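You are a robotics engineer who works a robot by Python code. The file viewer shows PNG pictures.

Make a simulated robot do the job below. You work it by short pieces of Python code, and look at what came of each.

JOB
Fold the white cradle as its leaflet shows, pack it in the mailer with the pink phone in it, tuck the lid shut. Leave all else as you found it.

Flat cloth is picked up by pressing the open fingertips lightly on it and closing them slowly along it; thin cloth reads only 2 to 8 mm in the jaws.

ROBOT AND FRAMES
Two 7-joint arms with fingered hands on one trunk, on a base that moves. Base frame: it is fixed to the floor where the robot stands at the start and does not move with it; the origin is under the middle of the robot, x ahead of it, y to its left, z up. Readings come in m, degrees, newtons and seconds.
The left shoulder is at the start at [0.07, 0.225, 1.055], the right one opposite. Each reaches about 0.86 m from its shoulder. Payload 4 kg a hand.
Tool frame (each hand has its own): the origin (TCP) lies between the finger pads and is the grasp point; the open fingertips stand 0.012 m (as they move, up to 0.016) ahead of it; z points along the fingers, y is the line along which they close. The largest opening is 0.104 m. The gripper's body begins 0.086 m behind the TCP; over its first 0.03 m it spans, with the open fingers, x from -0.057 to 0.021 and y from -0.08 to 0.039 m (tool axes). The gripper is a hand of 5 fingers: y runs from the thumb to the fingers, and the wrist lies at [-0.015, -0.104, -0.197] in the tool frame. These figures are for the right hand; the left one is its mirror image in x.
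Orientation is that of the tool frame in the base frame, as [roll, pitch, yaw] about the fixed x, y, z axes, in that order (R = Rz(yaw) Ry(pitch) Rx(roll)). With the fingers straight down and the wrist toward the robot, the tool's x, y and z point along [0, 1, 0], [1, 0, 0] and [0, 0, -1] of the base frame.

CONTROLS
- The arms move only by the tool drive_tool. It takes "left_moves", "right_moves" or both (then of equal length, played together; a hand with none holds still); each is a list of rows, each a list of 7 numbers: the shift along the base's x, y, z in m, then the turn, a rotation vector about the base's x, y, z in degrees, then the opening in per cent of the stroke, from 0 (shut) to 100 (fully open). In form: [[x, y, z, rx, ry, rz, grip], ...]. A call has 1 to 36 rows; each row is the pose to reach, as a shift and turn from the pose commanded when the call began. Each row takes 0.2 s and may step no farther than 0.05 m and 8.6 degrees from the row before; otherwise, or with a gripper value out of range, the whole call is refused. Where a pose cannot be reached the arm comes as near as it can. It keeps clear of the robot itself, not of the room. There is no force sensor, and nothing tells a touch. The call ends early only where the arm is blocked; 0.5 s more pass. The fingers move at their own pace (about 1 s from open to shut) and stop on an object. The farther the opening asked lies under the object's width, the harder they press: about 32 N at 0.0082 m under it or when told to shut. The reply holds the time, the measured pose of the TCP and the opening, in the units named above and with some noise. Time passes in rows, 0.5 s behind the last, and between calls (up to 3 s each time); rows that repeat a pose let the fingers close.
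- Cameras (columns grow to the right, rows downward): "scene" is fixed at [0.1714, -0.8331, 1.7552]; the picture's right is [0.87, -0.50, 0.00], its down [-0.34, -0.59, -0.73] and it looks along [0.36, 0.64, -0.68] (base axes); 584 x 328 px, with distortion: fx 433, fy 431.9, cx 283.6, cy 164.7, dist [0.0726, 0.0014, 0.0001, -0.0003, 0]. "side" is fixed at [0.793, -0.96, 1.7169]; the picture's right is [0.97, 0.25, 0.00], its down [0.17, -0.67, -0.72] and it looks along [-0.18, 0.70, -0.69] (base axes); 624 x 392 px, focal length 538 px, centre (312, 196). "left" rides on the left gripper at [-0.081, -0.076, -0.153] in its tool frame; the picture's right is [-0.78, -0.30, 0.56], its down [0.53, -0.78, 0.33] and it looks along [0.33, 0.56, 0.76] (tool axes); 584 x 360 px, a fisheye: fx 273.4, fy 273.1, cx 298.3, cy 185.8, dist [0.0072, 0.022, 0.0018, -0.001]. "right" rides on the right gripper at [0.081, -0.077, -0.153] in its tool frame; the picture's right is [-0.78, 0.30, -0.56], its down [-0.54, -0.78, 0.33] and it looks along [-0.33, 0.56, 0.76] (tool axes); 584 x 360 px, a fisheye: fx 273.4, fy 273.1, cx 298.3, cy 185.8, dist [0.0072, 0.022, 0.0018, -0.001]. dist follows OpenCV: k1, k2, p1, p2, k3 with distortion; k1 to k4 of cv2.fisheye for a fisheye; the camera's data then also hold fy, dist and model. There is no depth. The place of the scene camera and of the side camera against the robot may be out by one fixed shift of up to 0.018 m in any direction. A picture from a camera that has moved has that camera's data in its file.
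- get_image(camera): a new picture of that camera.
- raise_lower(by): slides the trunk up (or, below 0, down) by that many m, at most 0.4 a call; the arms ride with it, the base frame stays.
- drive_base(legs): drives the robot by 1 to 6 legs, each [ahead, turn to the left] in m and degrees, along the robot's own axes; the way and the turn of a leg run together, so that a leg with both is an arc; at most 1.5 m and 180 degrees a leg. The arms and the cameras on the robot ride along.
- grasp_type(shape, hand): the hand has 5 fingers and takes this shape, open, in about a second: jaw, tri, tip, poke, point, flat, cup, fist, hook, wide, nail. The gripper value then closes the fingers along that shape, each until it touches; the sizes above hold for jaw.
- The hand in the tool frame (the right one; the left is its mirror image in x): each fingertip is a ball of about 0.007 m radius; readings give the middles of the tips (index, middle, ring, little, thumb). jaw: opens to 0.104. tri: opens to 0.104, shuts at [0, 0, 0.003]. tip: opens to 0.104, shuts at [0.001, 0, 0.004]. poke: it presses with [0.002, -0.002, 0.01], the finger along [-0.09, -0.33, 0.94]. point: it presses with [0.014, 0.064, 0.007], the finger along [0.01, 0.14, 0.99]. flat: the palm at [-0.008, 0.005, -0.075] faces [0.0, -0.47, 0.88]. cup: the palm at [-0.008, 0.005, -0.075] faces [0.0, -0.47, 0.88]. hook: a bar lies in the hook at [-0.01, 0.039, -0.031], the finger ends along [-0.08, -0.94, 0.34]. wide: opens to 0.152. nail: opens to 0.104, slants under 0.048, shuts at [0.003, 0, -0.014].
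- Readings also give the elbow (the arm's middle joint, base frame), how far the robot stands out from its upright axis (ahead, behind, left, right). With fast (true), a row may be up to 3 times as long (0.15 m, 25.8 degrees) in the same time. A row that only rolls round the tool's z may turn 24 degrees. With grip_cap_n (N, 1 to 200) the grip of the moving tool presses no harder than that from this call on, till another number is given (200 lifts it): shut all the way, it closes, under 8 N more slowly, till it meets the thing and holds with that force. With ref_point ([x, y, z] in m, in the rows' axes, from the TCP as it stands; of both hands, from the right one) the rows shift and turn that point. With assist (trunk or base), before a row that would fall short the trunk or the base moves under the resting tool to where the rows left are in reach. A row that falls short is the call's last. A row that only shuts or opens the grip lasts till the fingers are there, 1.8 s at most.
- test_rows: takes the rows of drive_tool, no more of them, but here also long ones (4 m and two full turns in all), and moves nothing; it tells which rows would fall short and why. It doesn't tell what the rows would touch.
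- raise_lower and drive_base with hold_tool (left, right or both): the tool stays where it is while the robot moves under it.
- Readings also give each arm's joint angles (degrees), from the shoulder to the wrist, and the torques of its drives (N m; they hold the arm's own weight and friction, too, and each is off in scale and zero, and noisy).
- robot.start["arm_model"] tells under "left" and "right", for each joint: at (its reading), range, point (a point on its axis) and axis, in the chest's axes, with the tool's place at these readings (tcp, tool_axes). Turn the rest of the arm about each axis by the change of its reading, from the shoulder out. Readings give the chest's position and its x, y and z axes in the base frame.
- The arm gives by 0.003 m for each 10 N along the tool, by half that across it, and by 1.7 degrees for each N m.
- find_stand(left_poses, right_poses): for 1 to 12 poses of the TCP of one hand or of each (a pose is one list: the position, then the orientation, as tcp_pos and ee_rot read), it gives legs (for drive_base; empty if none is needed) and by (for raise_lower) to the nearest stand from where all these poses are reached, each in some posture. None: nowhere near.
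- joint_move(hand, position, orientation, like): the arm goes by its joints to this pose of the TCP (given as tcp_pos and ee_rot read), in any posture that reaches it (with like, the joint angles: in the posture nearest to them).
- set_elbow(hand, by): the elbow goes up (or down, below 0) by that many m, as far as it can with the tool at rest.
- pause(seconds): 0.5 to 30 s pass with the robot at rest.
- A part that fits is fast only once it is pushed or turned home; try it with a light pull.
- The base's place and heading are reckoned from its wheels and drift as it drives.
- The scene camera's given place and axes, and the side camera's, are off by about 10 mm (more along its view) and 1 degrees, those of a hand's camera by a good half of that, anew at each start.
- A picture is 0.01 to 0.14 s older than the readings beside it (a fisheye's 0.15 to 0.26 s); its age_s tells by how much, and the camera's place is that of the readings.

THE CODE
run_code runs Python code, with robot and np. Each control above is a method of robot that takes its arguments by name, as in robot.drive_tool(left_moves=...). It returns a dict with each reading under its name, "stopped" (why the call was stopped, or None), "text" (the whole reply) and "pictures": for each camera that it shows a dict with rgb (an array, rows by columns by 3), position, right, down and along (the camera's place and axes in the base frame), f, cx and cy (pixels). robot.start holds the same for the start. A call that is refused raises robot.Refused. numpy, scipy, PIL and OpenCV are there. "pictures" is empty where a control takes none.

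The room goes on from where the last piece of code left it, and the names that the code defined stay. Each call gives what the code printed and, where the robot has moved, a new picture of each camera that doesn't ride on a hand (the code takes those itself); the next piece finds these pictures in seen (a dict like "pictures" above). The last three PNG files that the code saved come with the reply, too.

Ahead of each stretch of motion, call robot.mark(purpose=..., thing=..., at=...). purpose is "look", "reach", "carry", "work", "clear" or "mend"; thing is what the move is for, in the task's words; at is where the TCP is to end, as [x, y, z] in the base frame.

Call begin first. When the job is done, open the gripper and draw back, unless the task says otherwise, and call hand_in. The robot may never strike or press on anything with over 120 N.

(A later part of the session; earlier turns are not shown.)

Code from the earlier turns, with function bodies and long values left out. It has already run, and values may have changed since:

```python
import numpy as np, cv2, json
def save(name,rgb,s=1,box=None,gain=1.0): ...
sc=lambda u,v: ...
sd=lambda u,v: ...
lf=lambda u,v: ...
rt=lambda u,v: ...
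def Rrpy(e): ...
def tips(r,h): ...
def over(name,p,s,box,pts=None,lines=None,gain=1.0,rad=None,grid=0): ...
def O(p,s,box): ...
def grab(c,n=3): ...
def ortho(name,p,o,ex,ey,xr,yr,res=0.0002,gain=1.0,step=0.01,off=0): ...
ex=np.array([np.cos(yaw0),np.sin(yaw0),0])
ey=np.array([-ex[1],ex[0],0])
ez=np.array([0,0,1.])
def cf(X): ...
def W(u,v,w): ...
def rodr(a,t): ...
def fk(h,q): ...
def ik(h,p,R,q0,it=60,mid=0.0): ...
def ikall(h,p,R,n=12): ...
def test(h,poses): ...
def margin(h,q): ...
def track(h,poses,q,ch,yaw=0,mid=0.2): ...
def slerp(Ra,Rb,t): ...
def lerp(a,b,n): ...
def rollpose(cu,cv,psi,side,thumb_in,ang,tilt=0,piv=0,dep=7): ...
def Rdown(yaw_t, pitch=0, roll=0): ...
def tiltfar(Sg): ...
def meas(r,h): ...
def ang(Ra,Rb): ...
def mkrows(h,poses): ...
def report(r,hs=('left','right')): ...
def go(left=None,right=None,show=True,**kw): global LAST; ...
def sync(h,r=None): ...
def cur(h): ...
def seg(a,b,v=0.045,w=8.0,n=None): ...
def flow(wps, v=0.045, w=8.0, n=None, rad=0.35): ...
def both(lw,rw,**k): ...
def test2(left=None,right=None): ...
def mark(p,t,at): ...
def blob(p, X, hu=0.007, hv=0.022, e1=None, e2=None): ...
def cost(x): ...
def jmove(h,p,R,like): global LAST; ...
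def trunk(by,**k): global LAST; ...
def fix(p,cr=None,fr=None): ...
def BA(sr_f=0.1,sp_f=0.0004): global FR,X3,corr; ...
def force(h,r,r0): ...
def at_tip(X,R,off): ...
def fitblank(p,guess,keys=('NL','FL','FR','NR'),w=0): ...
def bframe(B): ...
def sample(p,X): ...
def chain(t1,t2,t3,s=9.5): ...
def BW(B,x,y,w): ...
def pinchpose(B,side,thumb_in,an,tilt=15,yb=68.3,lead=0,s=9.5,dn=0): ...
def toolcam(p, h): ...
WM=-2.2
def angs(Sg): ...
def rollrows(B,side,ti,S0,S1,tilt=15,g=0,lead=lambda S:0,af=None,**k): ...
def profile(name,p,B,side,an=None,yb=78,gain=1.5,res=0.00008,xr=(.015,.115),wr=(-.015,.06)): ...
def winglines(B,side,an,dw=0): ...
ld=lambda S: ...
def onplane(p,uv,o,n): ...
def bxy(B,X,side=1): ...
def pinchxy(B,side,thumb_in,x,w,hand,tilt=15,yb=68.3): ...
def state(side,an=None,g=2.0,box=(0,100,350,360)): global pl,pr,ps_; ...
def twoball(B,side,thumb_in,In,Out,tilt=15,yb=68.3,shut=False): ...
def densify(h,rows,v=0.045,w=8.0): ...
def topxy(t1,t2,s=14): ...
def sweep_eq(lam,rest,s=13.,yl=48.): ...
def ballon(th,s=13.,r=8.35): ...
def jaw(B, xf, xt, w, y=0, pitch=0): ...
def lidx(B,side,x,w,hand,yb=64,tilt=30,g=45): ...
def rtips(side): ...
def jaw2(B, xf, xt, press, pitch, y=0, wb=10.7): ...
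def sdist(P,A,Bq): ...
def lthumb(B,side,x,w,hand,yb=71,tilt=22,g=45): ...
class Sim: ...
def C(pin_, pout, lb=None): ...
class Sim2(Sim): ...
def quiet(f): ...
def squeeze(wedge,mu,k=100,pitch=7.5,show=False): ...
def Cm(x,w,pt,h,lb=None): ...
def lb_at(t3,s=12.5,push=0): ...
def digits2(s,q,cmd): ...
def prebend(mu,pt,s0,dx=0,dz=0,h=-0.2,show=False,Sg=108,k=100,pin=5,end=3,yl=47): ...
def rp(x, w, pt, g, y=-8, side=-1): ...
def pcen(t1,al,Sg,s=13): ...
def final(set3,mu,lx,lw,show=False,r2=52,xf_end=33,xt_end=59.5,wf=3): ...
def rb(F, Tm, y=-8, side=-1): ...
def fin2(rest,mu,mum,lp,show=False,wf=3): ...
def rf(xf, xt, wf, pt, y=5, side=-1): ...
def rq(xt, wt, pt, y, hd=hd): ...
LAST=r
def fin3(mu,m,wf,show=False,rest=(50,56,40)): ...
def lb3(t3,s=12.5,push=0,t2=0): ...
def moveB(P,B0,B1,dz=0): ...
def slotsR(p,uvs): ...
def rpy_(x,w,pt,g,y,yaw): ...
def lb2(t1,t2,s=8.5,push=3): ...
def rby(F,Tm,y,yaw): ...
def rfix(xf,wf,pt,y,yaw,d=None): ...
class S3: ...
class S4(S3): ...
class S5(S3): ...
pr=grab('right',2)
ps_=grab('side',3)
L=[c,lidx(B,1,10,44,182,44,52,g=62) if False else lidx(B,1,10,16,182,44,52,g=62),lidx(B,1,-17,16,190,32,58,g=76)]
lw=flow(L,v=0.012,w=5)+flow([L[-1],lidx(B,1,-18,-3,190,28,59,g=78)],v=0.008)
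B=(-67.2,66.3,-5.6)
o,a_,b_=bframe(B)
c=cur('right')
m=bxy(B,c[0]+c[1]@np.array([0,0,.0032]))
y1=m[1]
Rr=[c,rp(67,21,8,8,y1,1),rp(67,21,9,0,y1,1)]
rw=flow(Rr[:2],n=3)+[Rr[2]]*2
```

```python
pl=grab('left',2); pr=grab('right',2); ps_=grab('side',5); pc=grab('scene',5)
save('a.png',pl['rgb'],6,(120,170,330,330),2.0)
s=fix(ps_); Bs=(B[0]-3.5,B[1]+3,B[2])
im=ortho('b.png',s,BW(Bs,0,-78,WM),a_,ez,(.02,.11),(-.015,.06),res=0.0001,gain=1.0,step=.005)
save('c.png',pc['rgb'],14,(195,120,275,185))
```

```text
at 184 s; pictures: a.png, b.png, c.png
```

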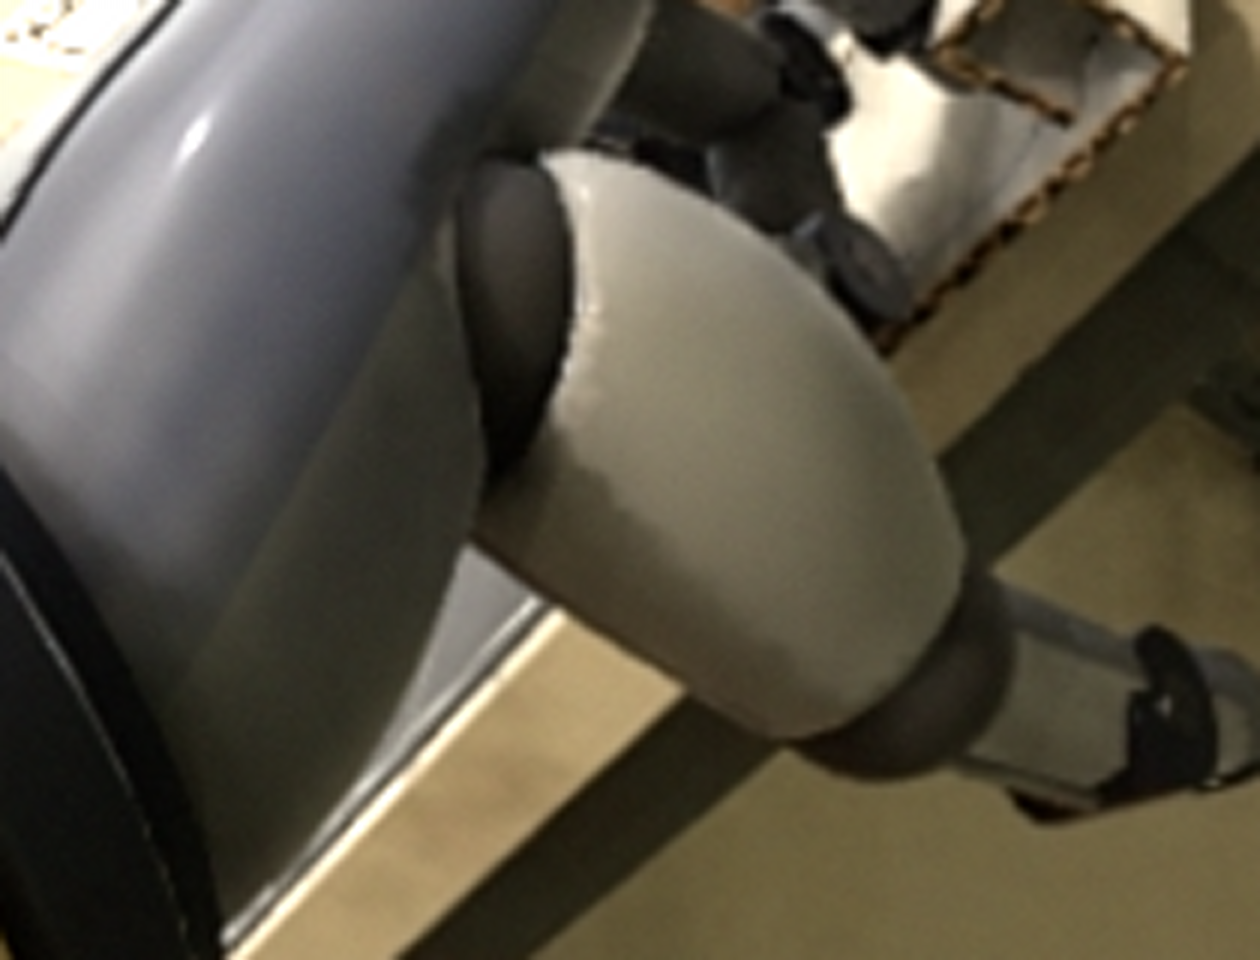

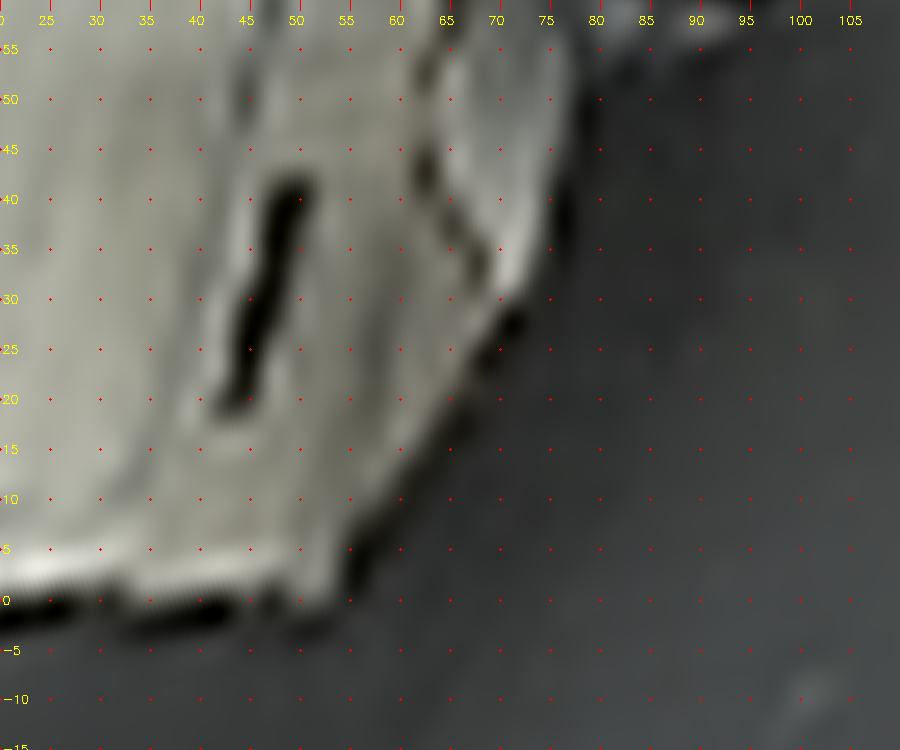

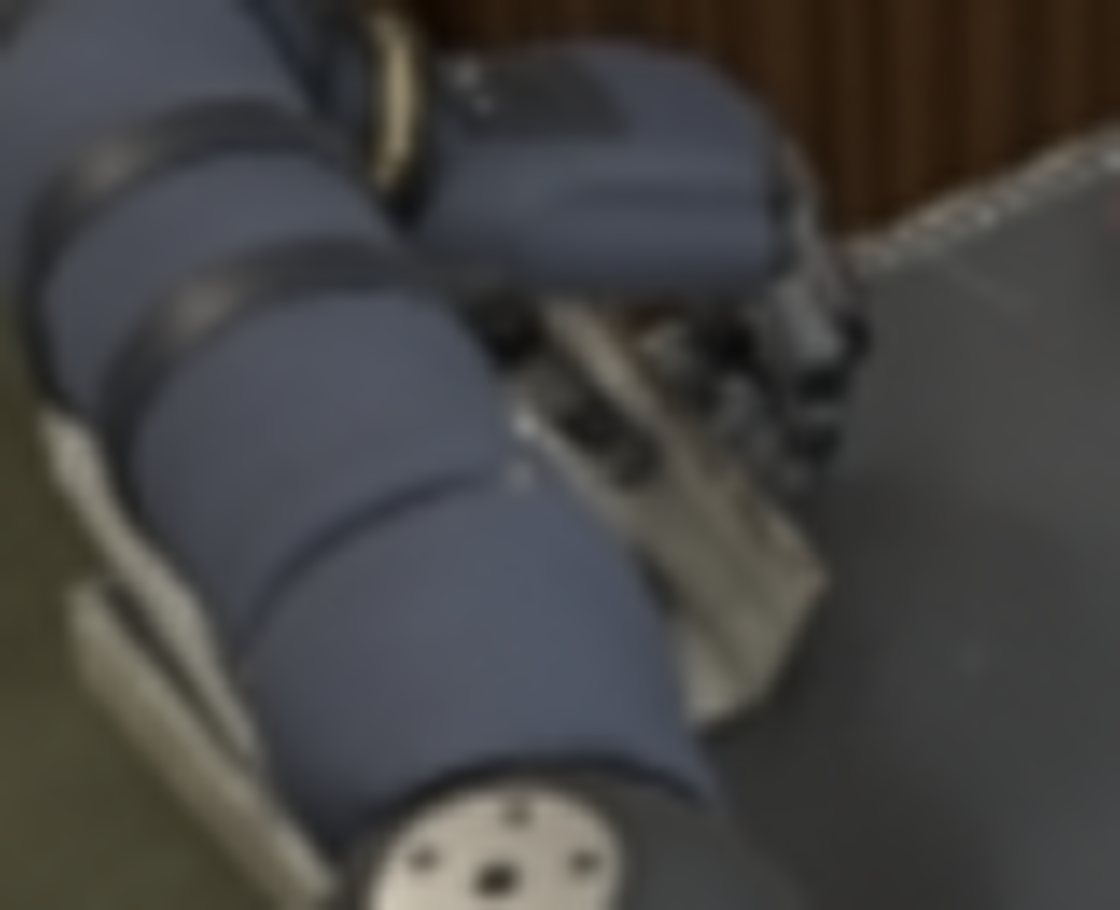

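```python
Rr=[cur('right'),rp(66.5,20,30,0,y1,1),rp(65,20,50,0,y1,1)]
rw=flow(Rr,v=0.01,w=5); print(len(rw),test2(None,rw))
mark('work','white cradle',Rr[-1][0])
go(right=rw)
rtips(1); state(1,(64,3,72)); print(LAST['right_fingertips'])
ps_=grab('side',5); s=fix(ps_)
im=ortho('a.png',s,BW(Bs,0,-78,WM),a_,ez,(.02,.11),(-.015,.06),res=0.0001,gain=1.0,step=.005)
```

```text
10 rows: every row is in reach
10 True
NOTE ["right joints allow a turn about the tool's z of: [30.0, -110.0]"]
t 187.1 stopped None chest z 0.9553
right T [-13.3  57.4  28.2] err [-7.8  3.3  8.4] rot err 1.1 gap 0.006 q [80.9, -5.8, -96.1, 99.0, -5.1, -103.7, 94.7] tq [13.14, 5.36, 4.67, -3.2, -0.4, 0.18, -0.08]
    tips [[-3.0, 62.4, 32.9], [-5.6, 46.2, 32.6], [-7.6, 29.2, 36.3], [-22.4, 15.8, 40.7], [-19.0, 56.9, 17.5]]
right tips [[64.3, 2.4, 35.1], [63.3, -13.9, 34.8], [62.9, -31.1, 38.5], [49.6, -45.9, 42.9], [48.9, -4.6, 19.7]] force [10.5 -0.7 -6. ]
left index [-22.   30.    7.1] thumb [-12.7 110.7 -42.2] [-0.0004, 0.0468, 0.0038] [0.0005, -0.0482, 0.0029]
[[0.0058, 0.01, 0.0045], [-0.0105, 0.009, 0.0037], [-0.0276, 0.0114, 0.0008], [-0.0422, 0.006, -0.0125], [-0.001, -0.0118, 0.0027]]
at 189 s; pictures: scene, side, b.png, c.png, a.png
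```

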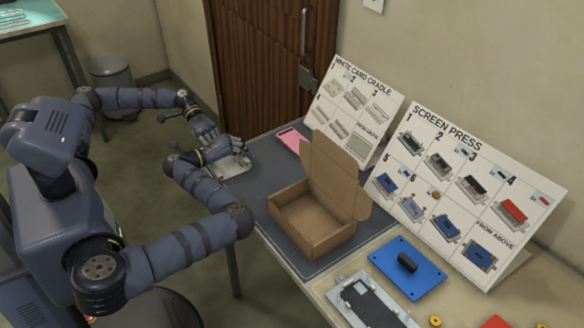

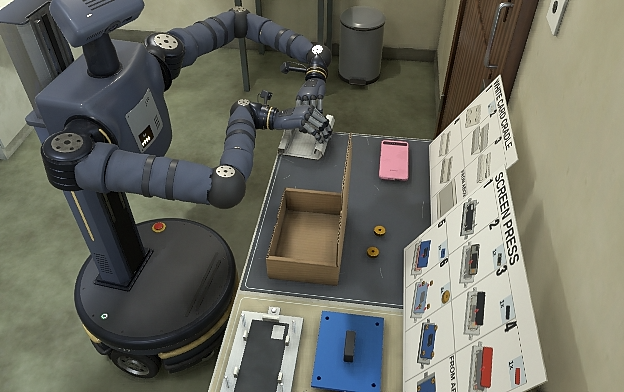

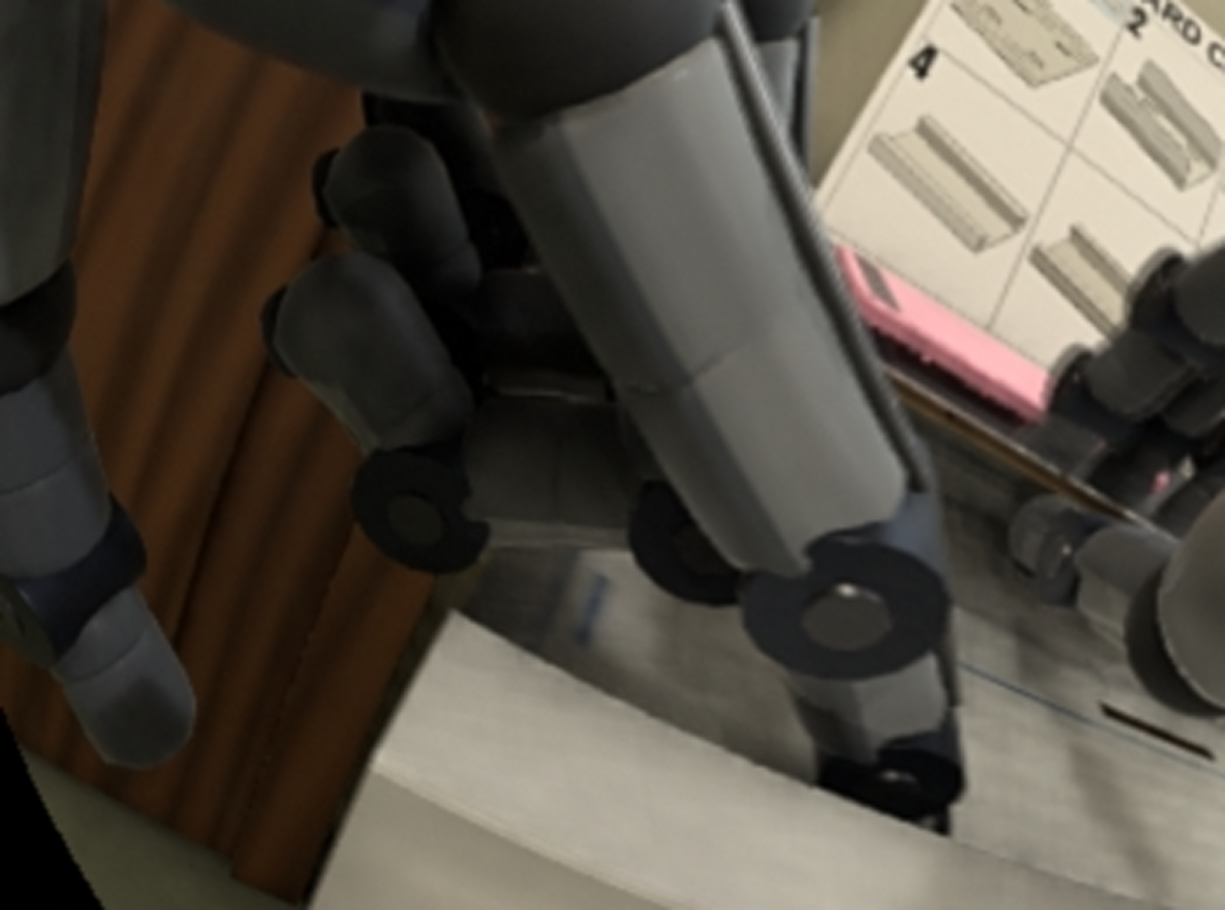

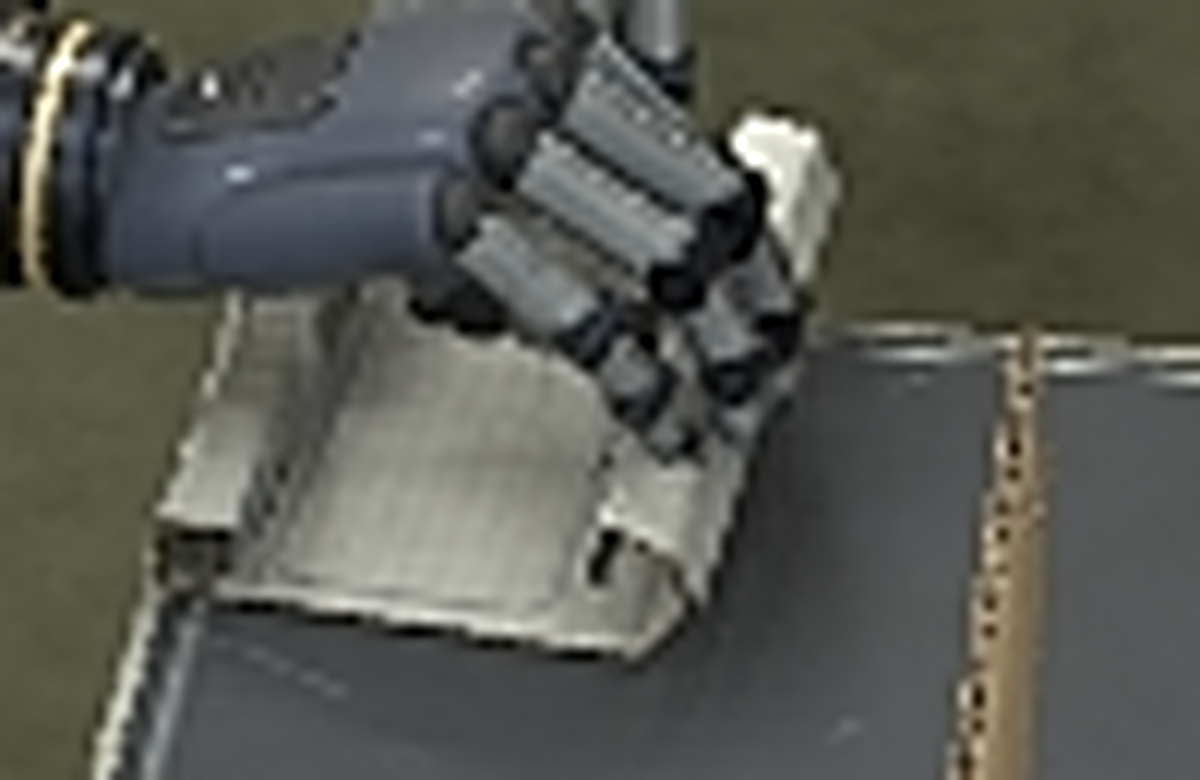

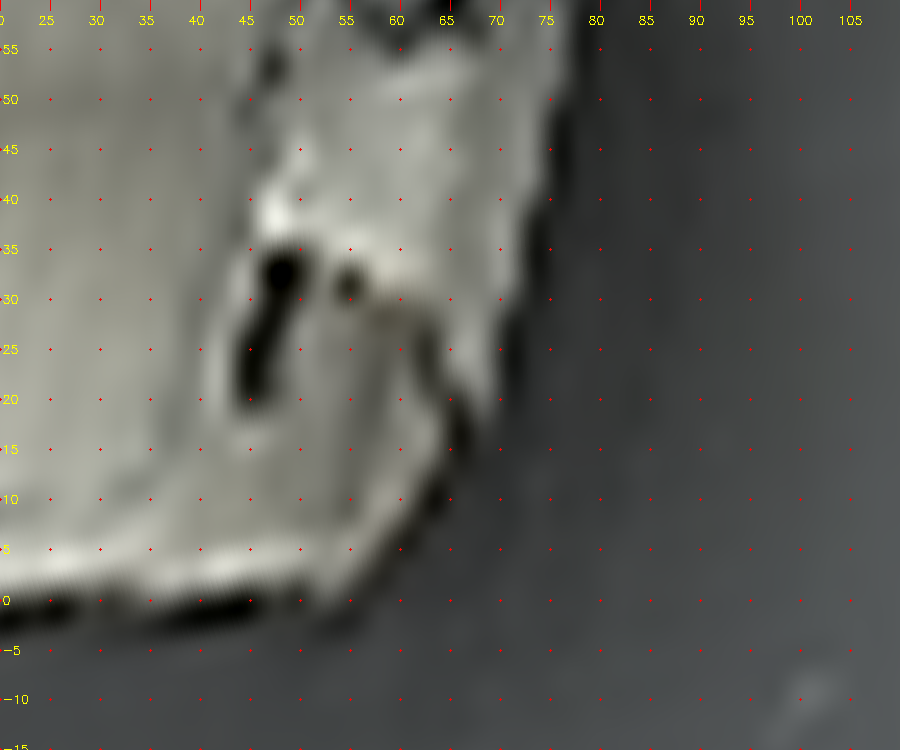

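```python
Rr=[cur('right'),rb((48,16),(72,36),-5,1),rb((42,15),(80,27),0,1),rb((31,14.5),(77,11.5),6,1)]
d0=46.1
Rs=[Rr[-1],rfix(68,11.5,-4,7,B[2]),rfix(60,13,-3,7,B[2]),rfix(54.5,15,-1,7,B[2])]
rw=flow(Rr,v=0.012,w=6.5)+flow(Rs,v=0.004,w=3); print(len(rw),test2(None,rw))
mark('work','white cradle',Rs[-1][0])
go(right=rw)
rtips(1); state(1,(85,29,72)); print(LAST['right_fingertips'])
ps_=grab('side',5); s=fix(ps_)
im=ortho('a.png',s,BW(Bs,0,-78,WM),a_,ez,(.01,.10),(-.015,.06),res=0.0001,gain=1.0,step=.005)
```

```text
17 rows: every row is in reach
17 True
NOTE ["right joints allow a turn about the tool's z of: [30.0, -130.0]"]
t 192.8 stopped None chest z 0.955
right T [-31.2  69.4  16.8] err [ 3.9 -0.8  0.4] rot err 0.3 gap 0.0318 q [97.6, -7.3, -86.9, 80.2, 61.0, -91.2, 86.0] tq [15.32, -1.13, 7.86, 3.3, 0.84, 0.16, -0.13]
    tips [[-7.1, 73.7, 12.7], [-8.8, 55.0, 12.3], [-10.6, 39.0, 16.1], [-10.7, 24.9, 28.1], [-53.9, 71.8, 14.5]]
right tips [[59.1, 13.2, 14.9], [59.2, -5.5, 14.5], [59.0, -21.6, 18.3], [60.2, -35.6, 30.3], [12.7, 6.7, 16.7]] force [-7.6  0.6 -1.2]
left index [-20.   28.6   6.2] thumb [-10.4 110.6 -44.2] [-0.0001, 0.0485, 0.004] [0.0005, -0.0482, 0.0029]
[[0.0067, 0.0236, 0.0038], [-0.012, 0.0238, 0.0042], [-0.0281, 0.0236, 0.0003], [-0.0421, 0.0247, -0.0117], [0.0001, -0.0228, 0.0026]]
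at 193 s; pictures: scene, side, b.png, c.png, a.png
```

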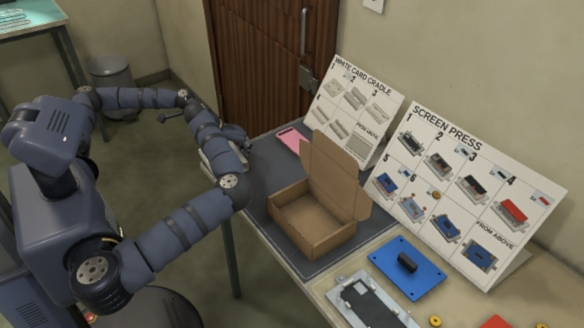

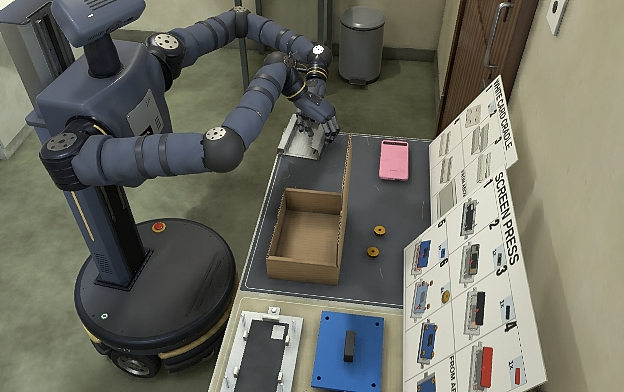

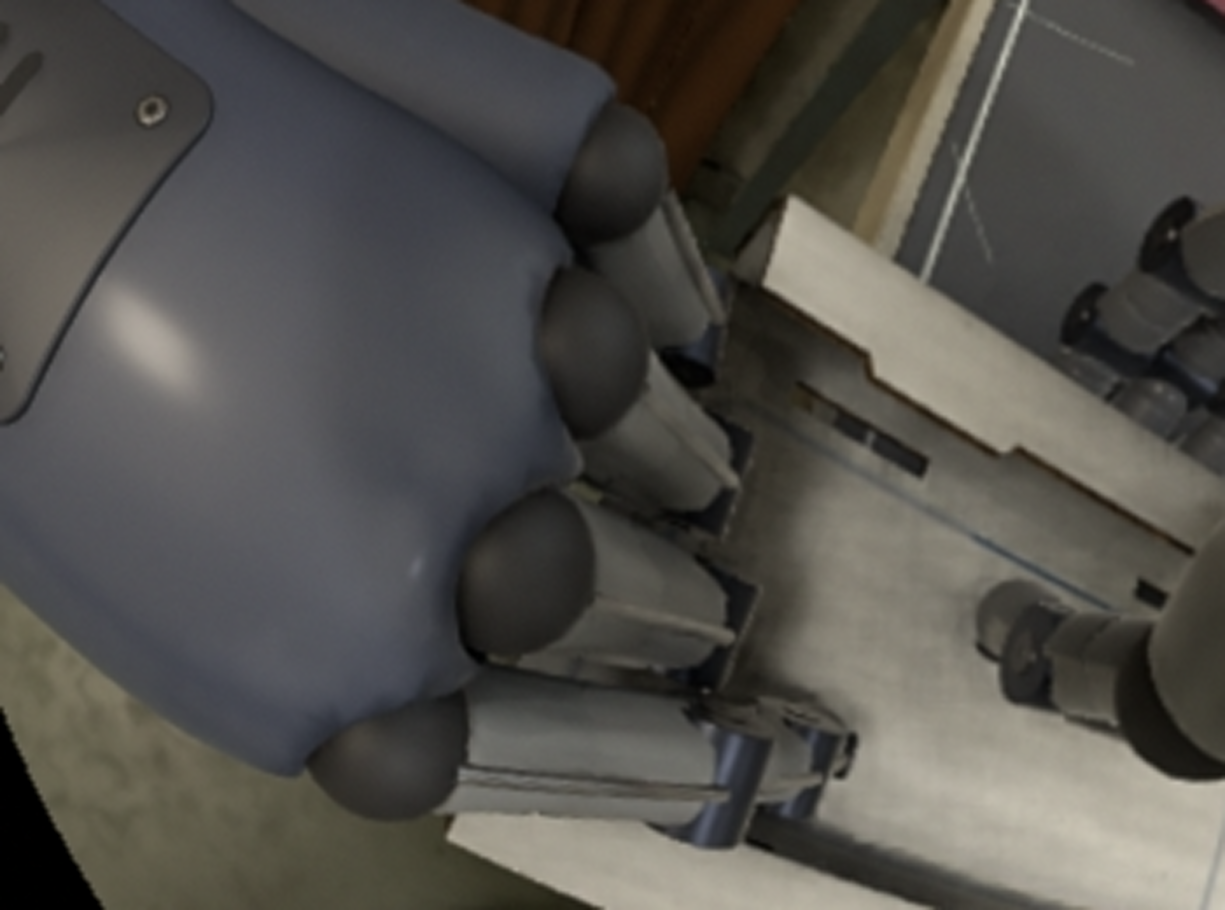

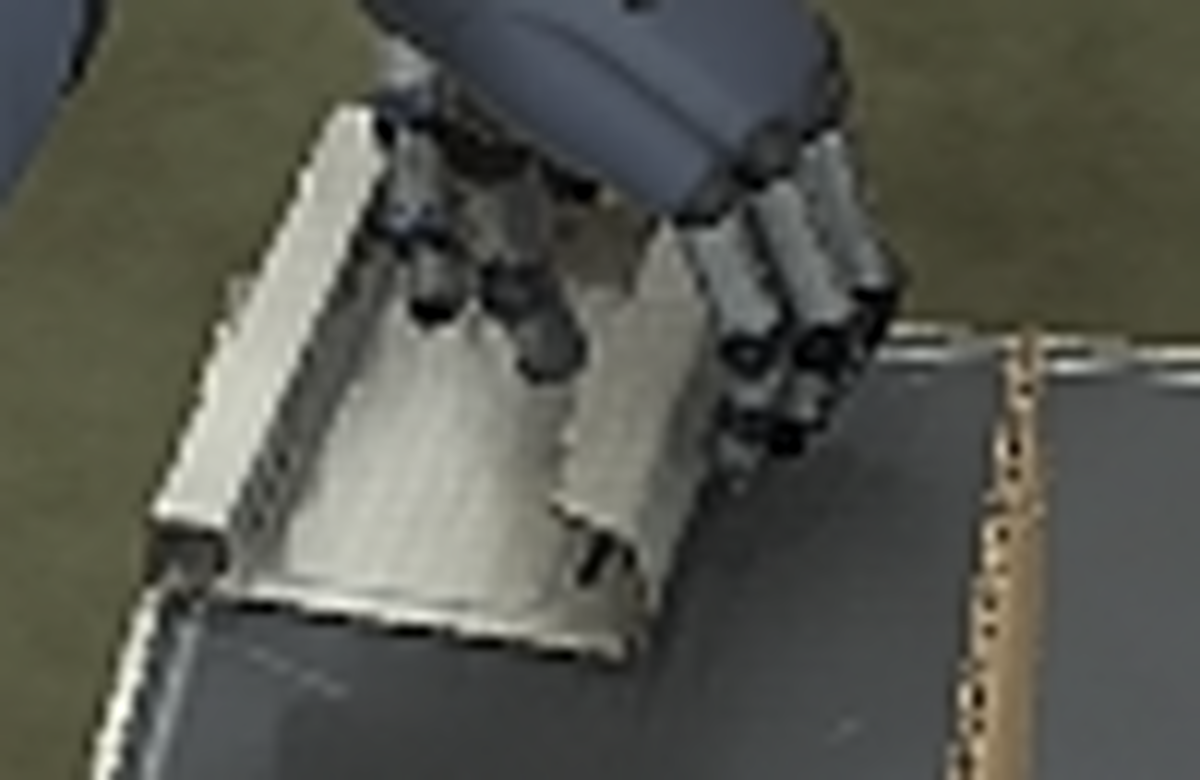

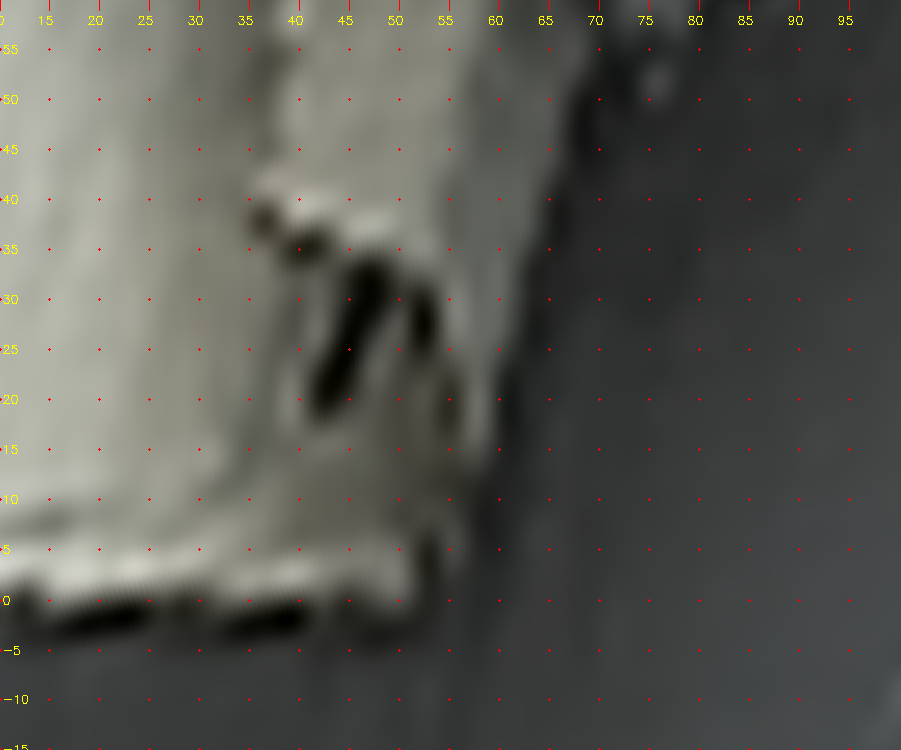

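```python
B=(-73,69,-6); o,a_,b_=bframe(B)
c=cur('right'); print(bxy(B,c[0]+c[1]@np.array([0,d0/2000,.0032])))
yr=bxy(B,c[0])[1]
Rr=[c,rfix(57.5,14,1,yr,B[2]),rfix(55.5,7,5,yr,B[2])]
rw=flow(Rr,v=0.003,w=2)
BL=(-72,68.5,-6)
c=cur('left')
L=[c,lidx(BL,1,-16,22,190,44,57,g=75),lidx(BL,1,5,47,190,58,52,g=65),lidx(BL,1,30,54,190,52,49,g=55),lidx(BL,1,45,47,190,43,48,g=52)]
lw=[c]*len(rw)+flow(L,v=0.016,w=6)
print(len(rw),len(lw),test2(lw,rw+[rw[-1]]*(len(lw)-len(rw))))
mark('reach','white cradle',lw[-1][0])
go(left=lw,right=rw)
R5=LAST
rtips(1); state(1,(88,27,58))
```

```text
[60.5  5.3 15. ]
14 rows: every row is in reach
6 14 True
NOTE ["left joints allow a turn about the tool's z of: [280.0, -60.0]", "right joints allow a turn about the tool's z of: [40.0, -140.0]"]
t 196.7 stopped None chest z 0.955
left T [-16.2 133.7  24.6] err [ 0.1 -0.2  0.2] rot err 0.4 gap 0.0523 q [69.9, 62.7, -69.2, 81.9, -21.7, 71.2, 85.2] tq [11.81, 5.74, 7.03, 1.4, 1.23, -0.1, 0.01]
    tips [[-22.7, 107.1, 43.2], [-9.6, 167.6, 58.5], [6.5, 173.6, 65.0], [17.6, 176.9, 70.6], [-9.0, 157.5, 0.3]]
right T [-33.5  68.7  14. ] err [ 6.9 -2.   8. ] rot err 0.2 gap 0.0322 q [97.9, -6.9, -89.1, 85.4, 55.8, -91.9, 91.3] tq [7.97, -2.78, 2.38, 3.49, 2.36, 0.24, -0.1]
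    tips [[-9.0, 72.4, 12.4], [-12.5, 56.1, 12.3], [-13.5, 38.2, 15.9], [-14.5, 24.3, 27.8], [-55.9, 71.2, 9.4]]
right tips [[63.2, 10.1, 14.6], [61.5, -6.5, 14.5], [62.4, -24.4, 18.1], [62.8, -38.3, 30.0], [16.8, 4.0, 11.6]] force [ -5.4   1.5 -17.8]
left index [46.1 43.1 45.4] thumb [54.4 94.7  2.5] [-0.0003, 0.0329, 0.0039] [0.0003, -0.0347, 0.0023]
at 197 s; pictures: scene, side, a.png, b.png, c.png
```

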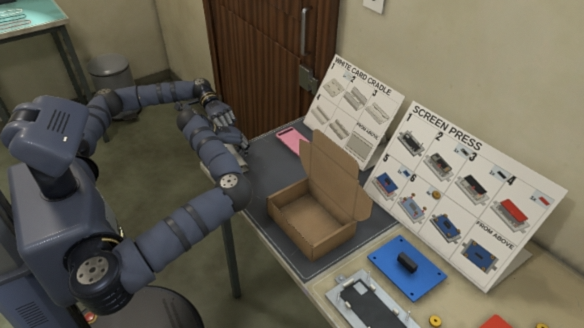

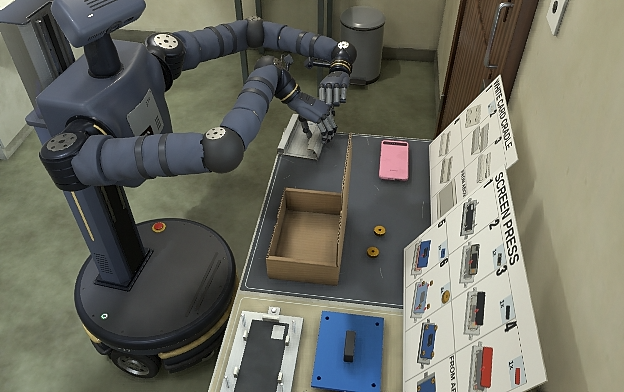

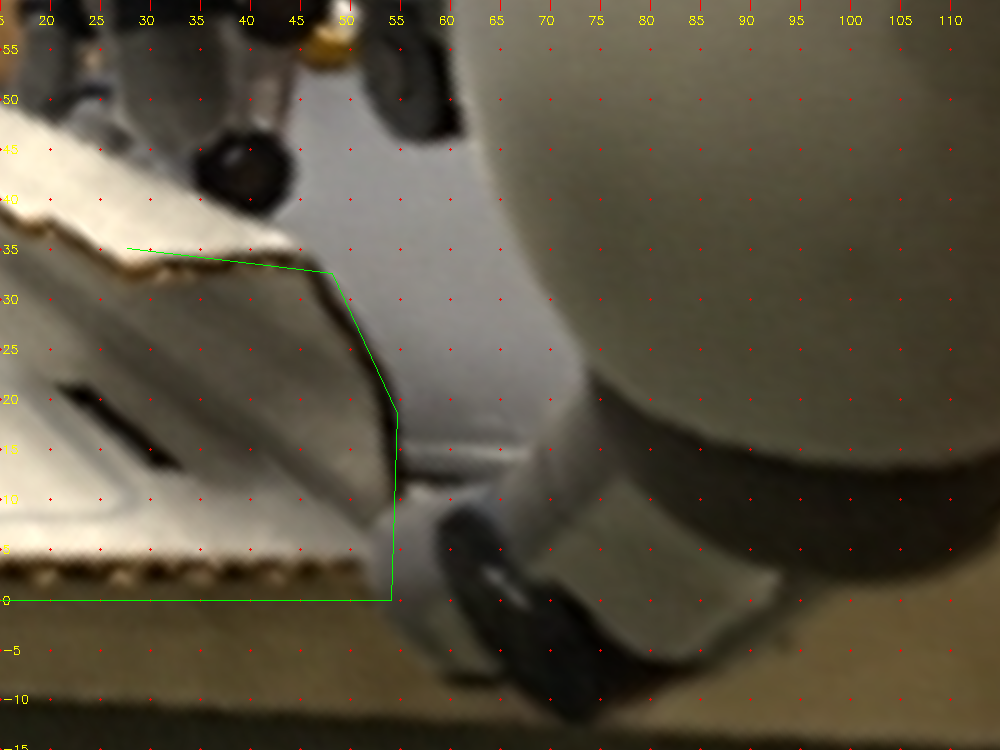

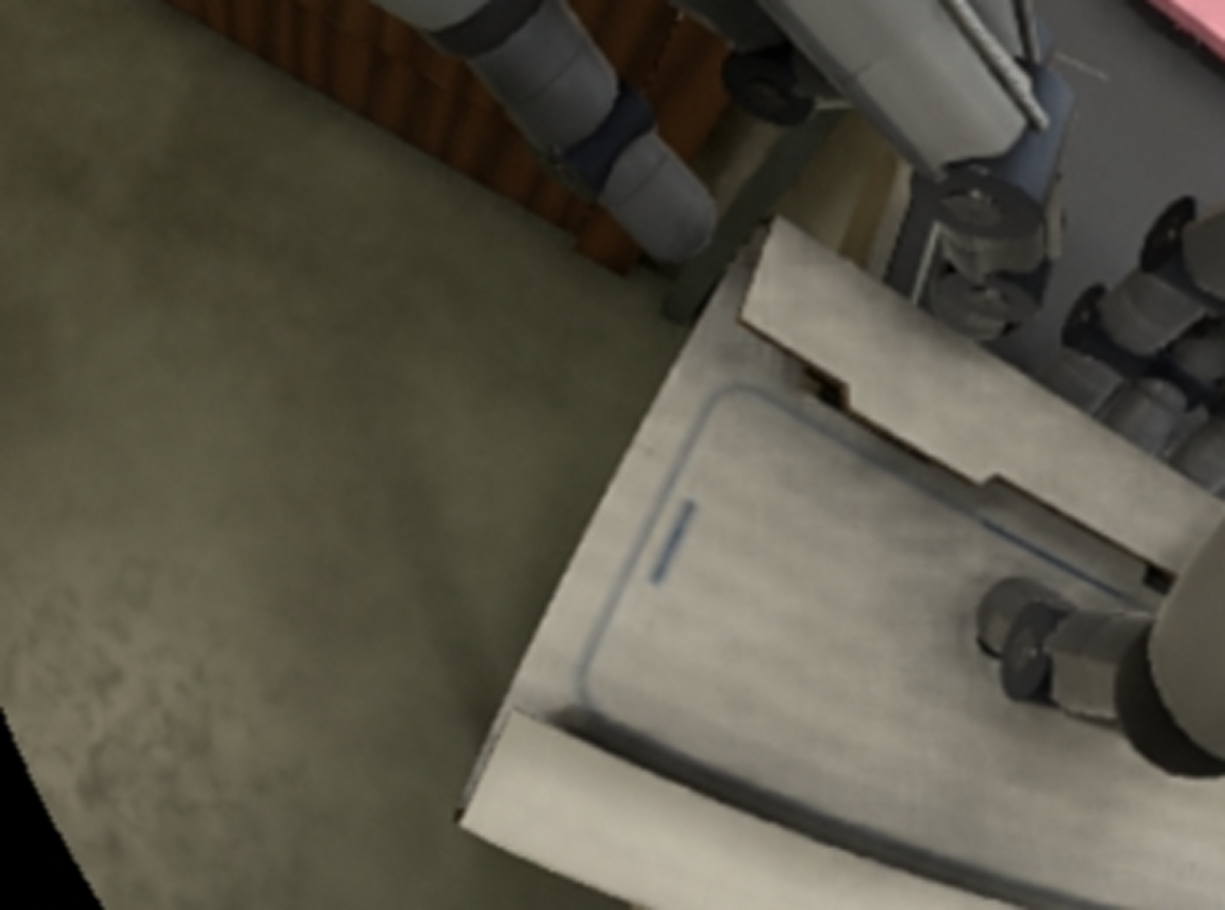

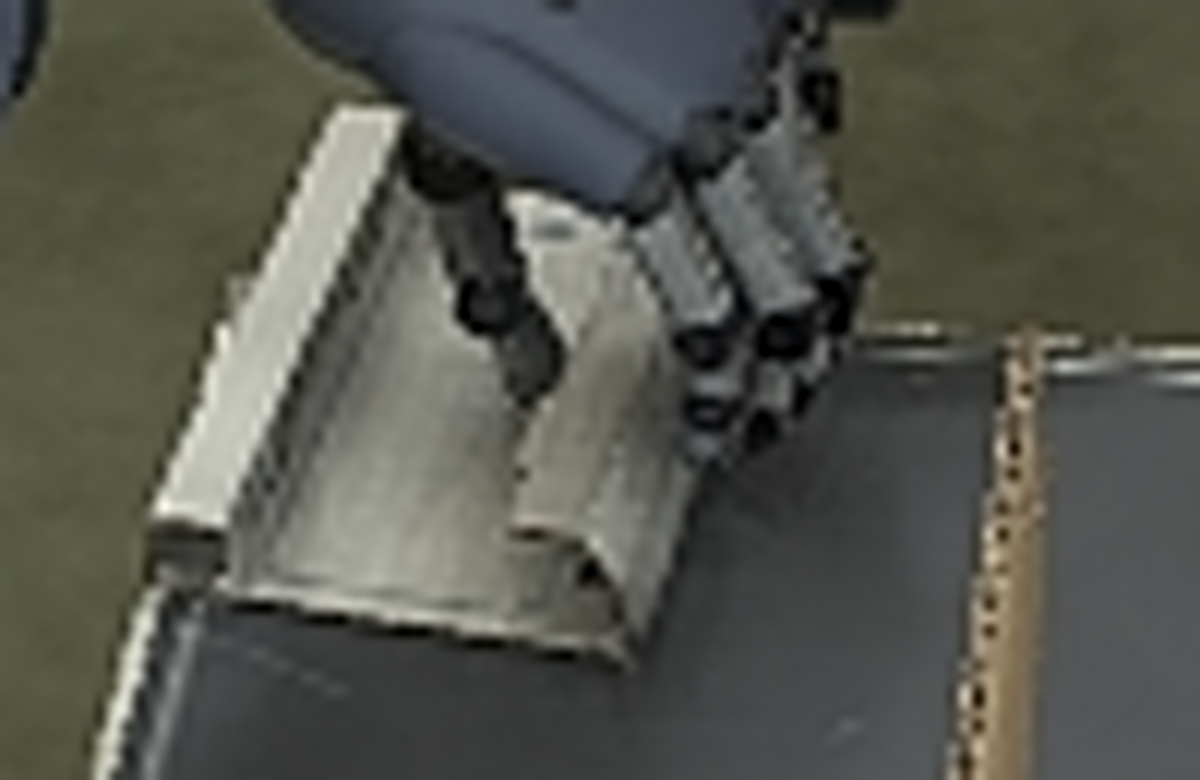

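```python
L=[cur('left'),lidx(B,1,44.5,41,189,42,48,g=52),lidx(B,1,43.5,32,186,42,48,g=52),lidx(B,1,43.5,22,183,42,48,g=52)]
lw=flow(L,v=0.0032,w=3); print(len(lw))
mark('work','white cradle',lw[-1][0])
go(left=lw)
print('left force',force('left',LAST,R5))
rtips(1); state(1,(90,90,90))
```

```text
10
NOTE ["left joints allow a turn about the tool's z of: [290.0, -60.0]"]
t 199.2 stopped None chest z 0.9562
left T [-22.9 133.2   5.3] err [-1.5 -0.6  6.1] rot err 0.9 gap 0.0604 q [68.1, 61.5, -70.6, 79.5, -20.2, 73.0, 88.0] tq [9.03, 4.71, 4.13, 0.23, -0.32, 0.05, -0.1]
    tips [[-27.4, 103.8, 28.1], [-12.1, 167.3, 37.9], [4.7, 173.3, 42.3], [16.4, 176.5, 46.5], [-19.2, 158.0, -20.7]]
left force [-0.1  0.2 -7.3]
right tips [[59.9, 10.9, 14.6], [59.4, -6.2, 14.4], [58.5, -24.2, 17.1], [57.4, -37.0, 29.9], [16.6, 5.0, 12.2]] force [ -2.1   0.6 -14.3]
left index [41.7 39.4 30.3] thumb [ 44.2  94.2 -18.5] [0.0001, 0.0373, 0.0035] [-0.0005, -0.0361, 0.0021]
at 200 s; pictures: scene, side, a.png, b.png, c.png
```

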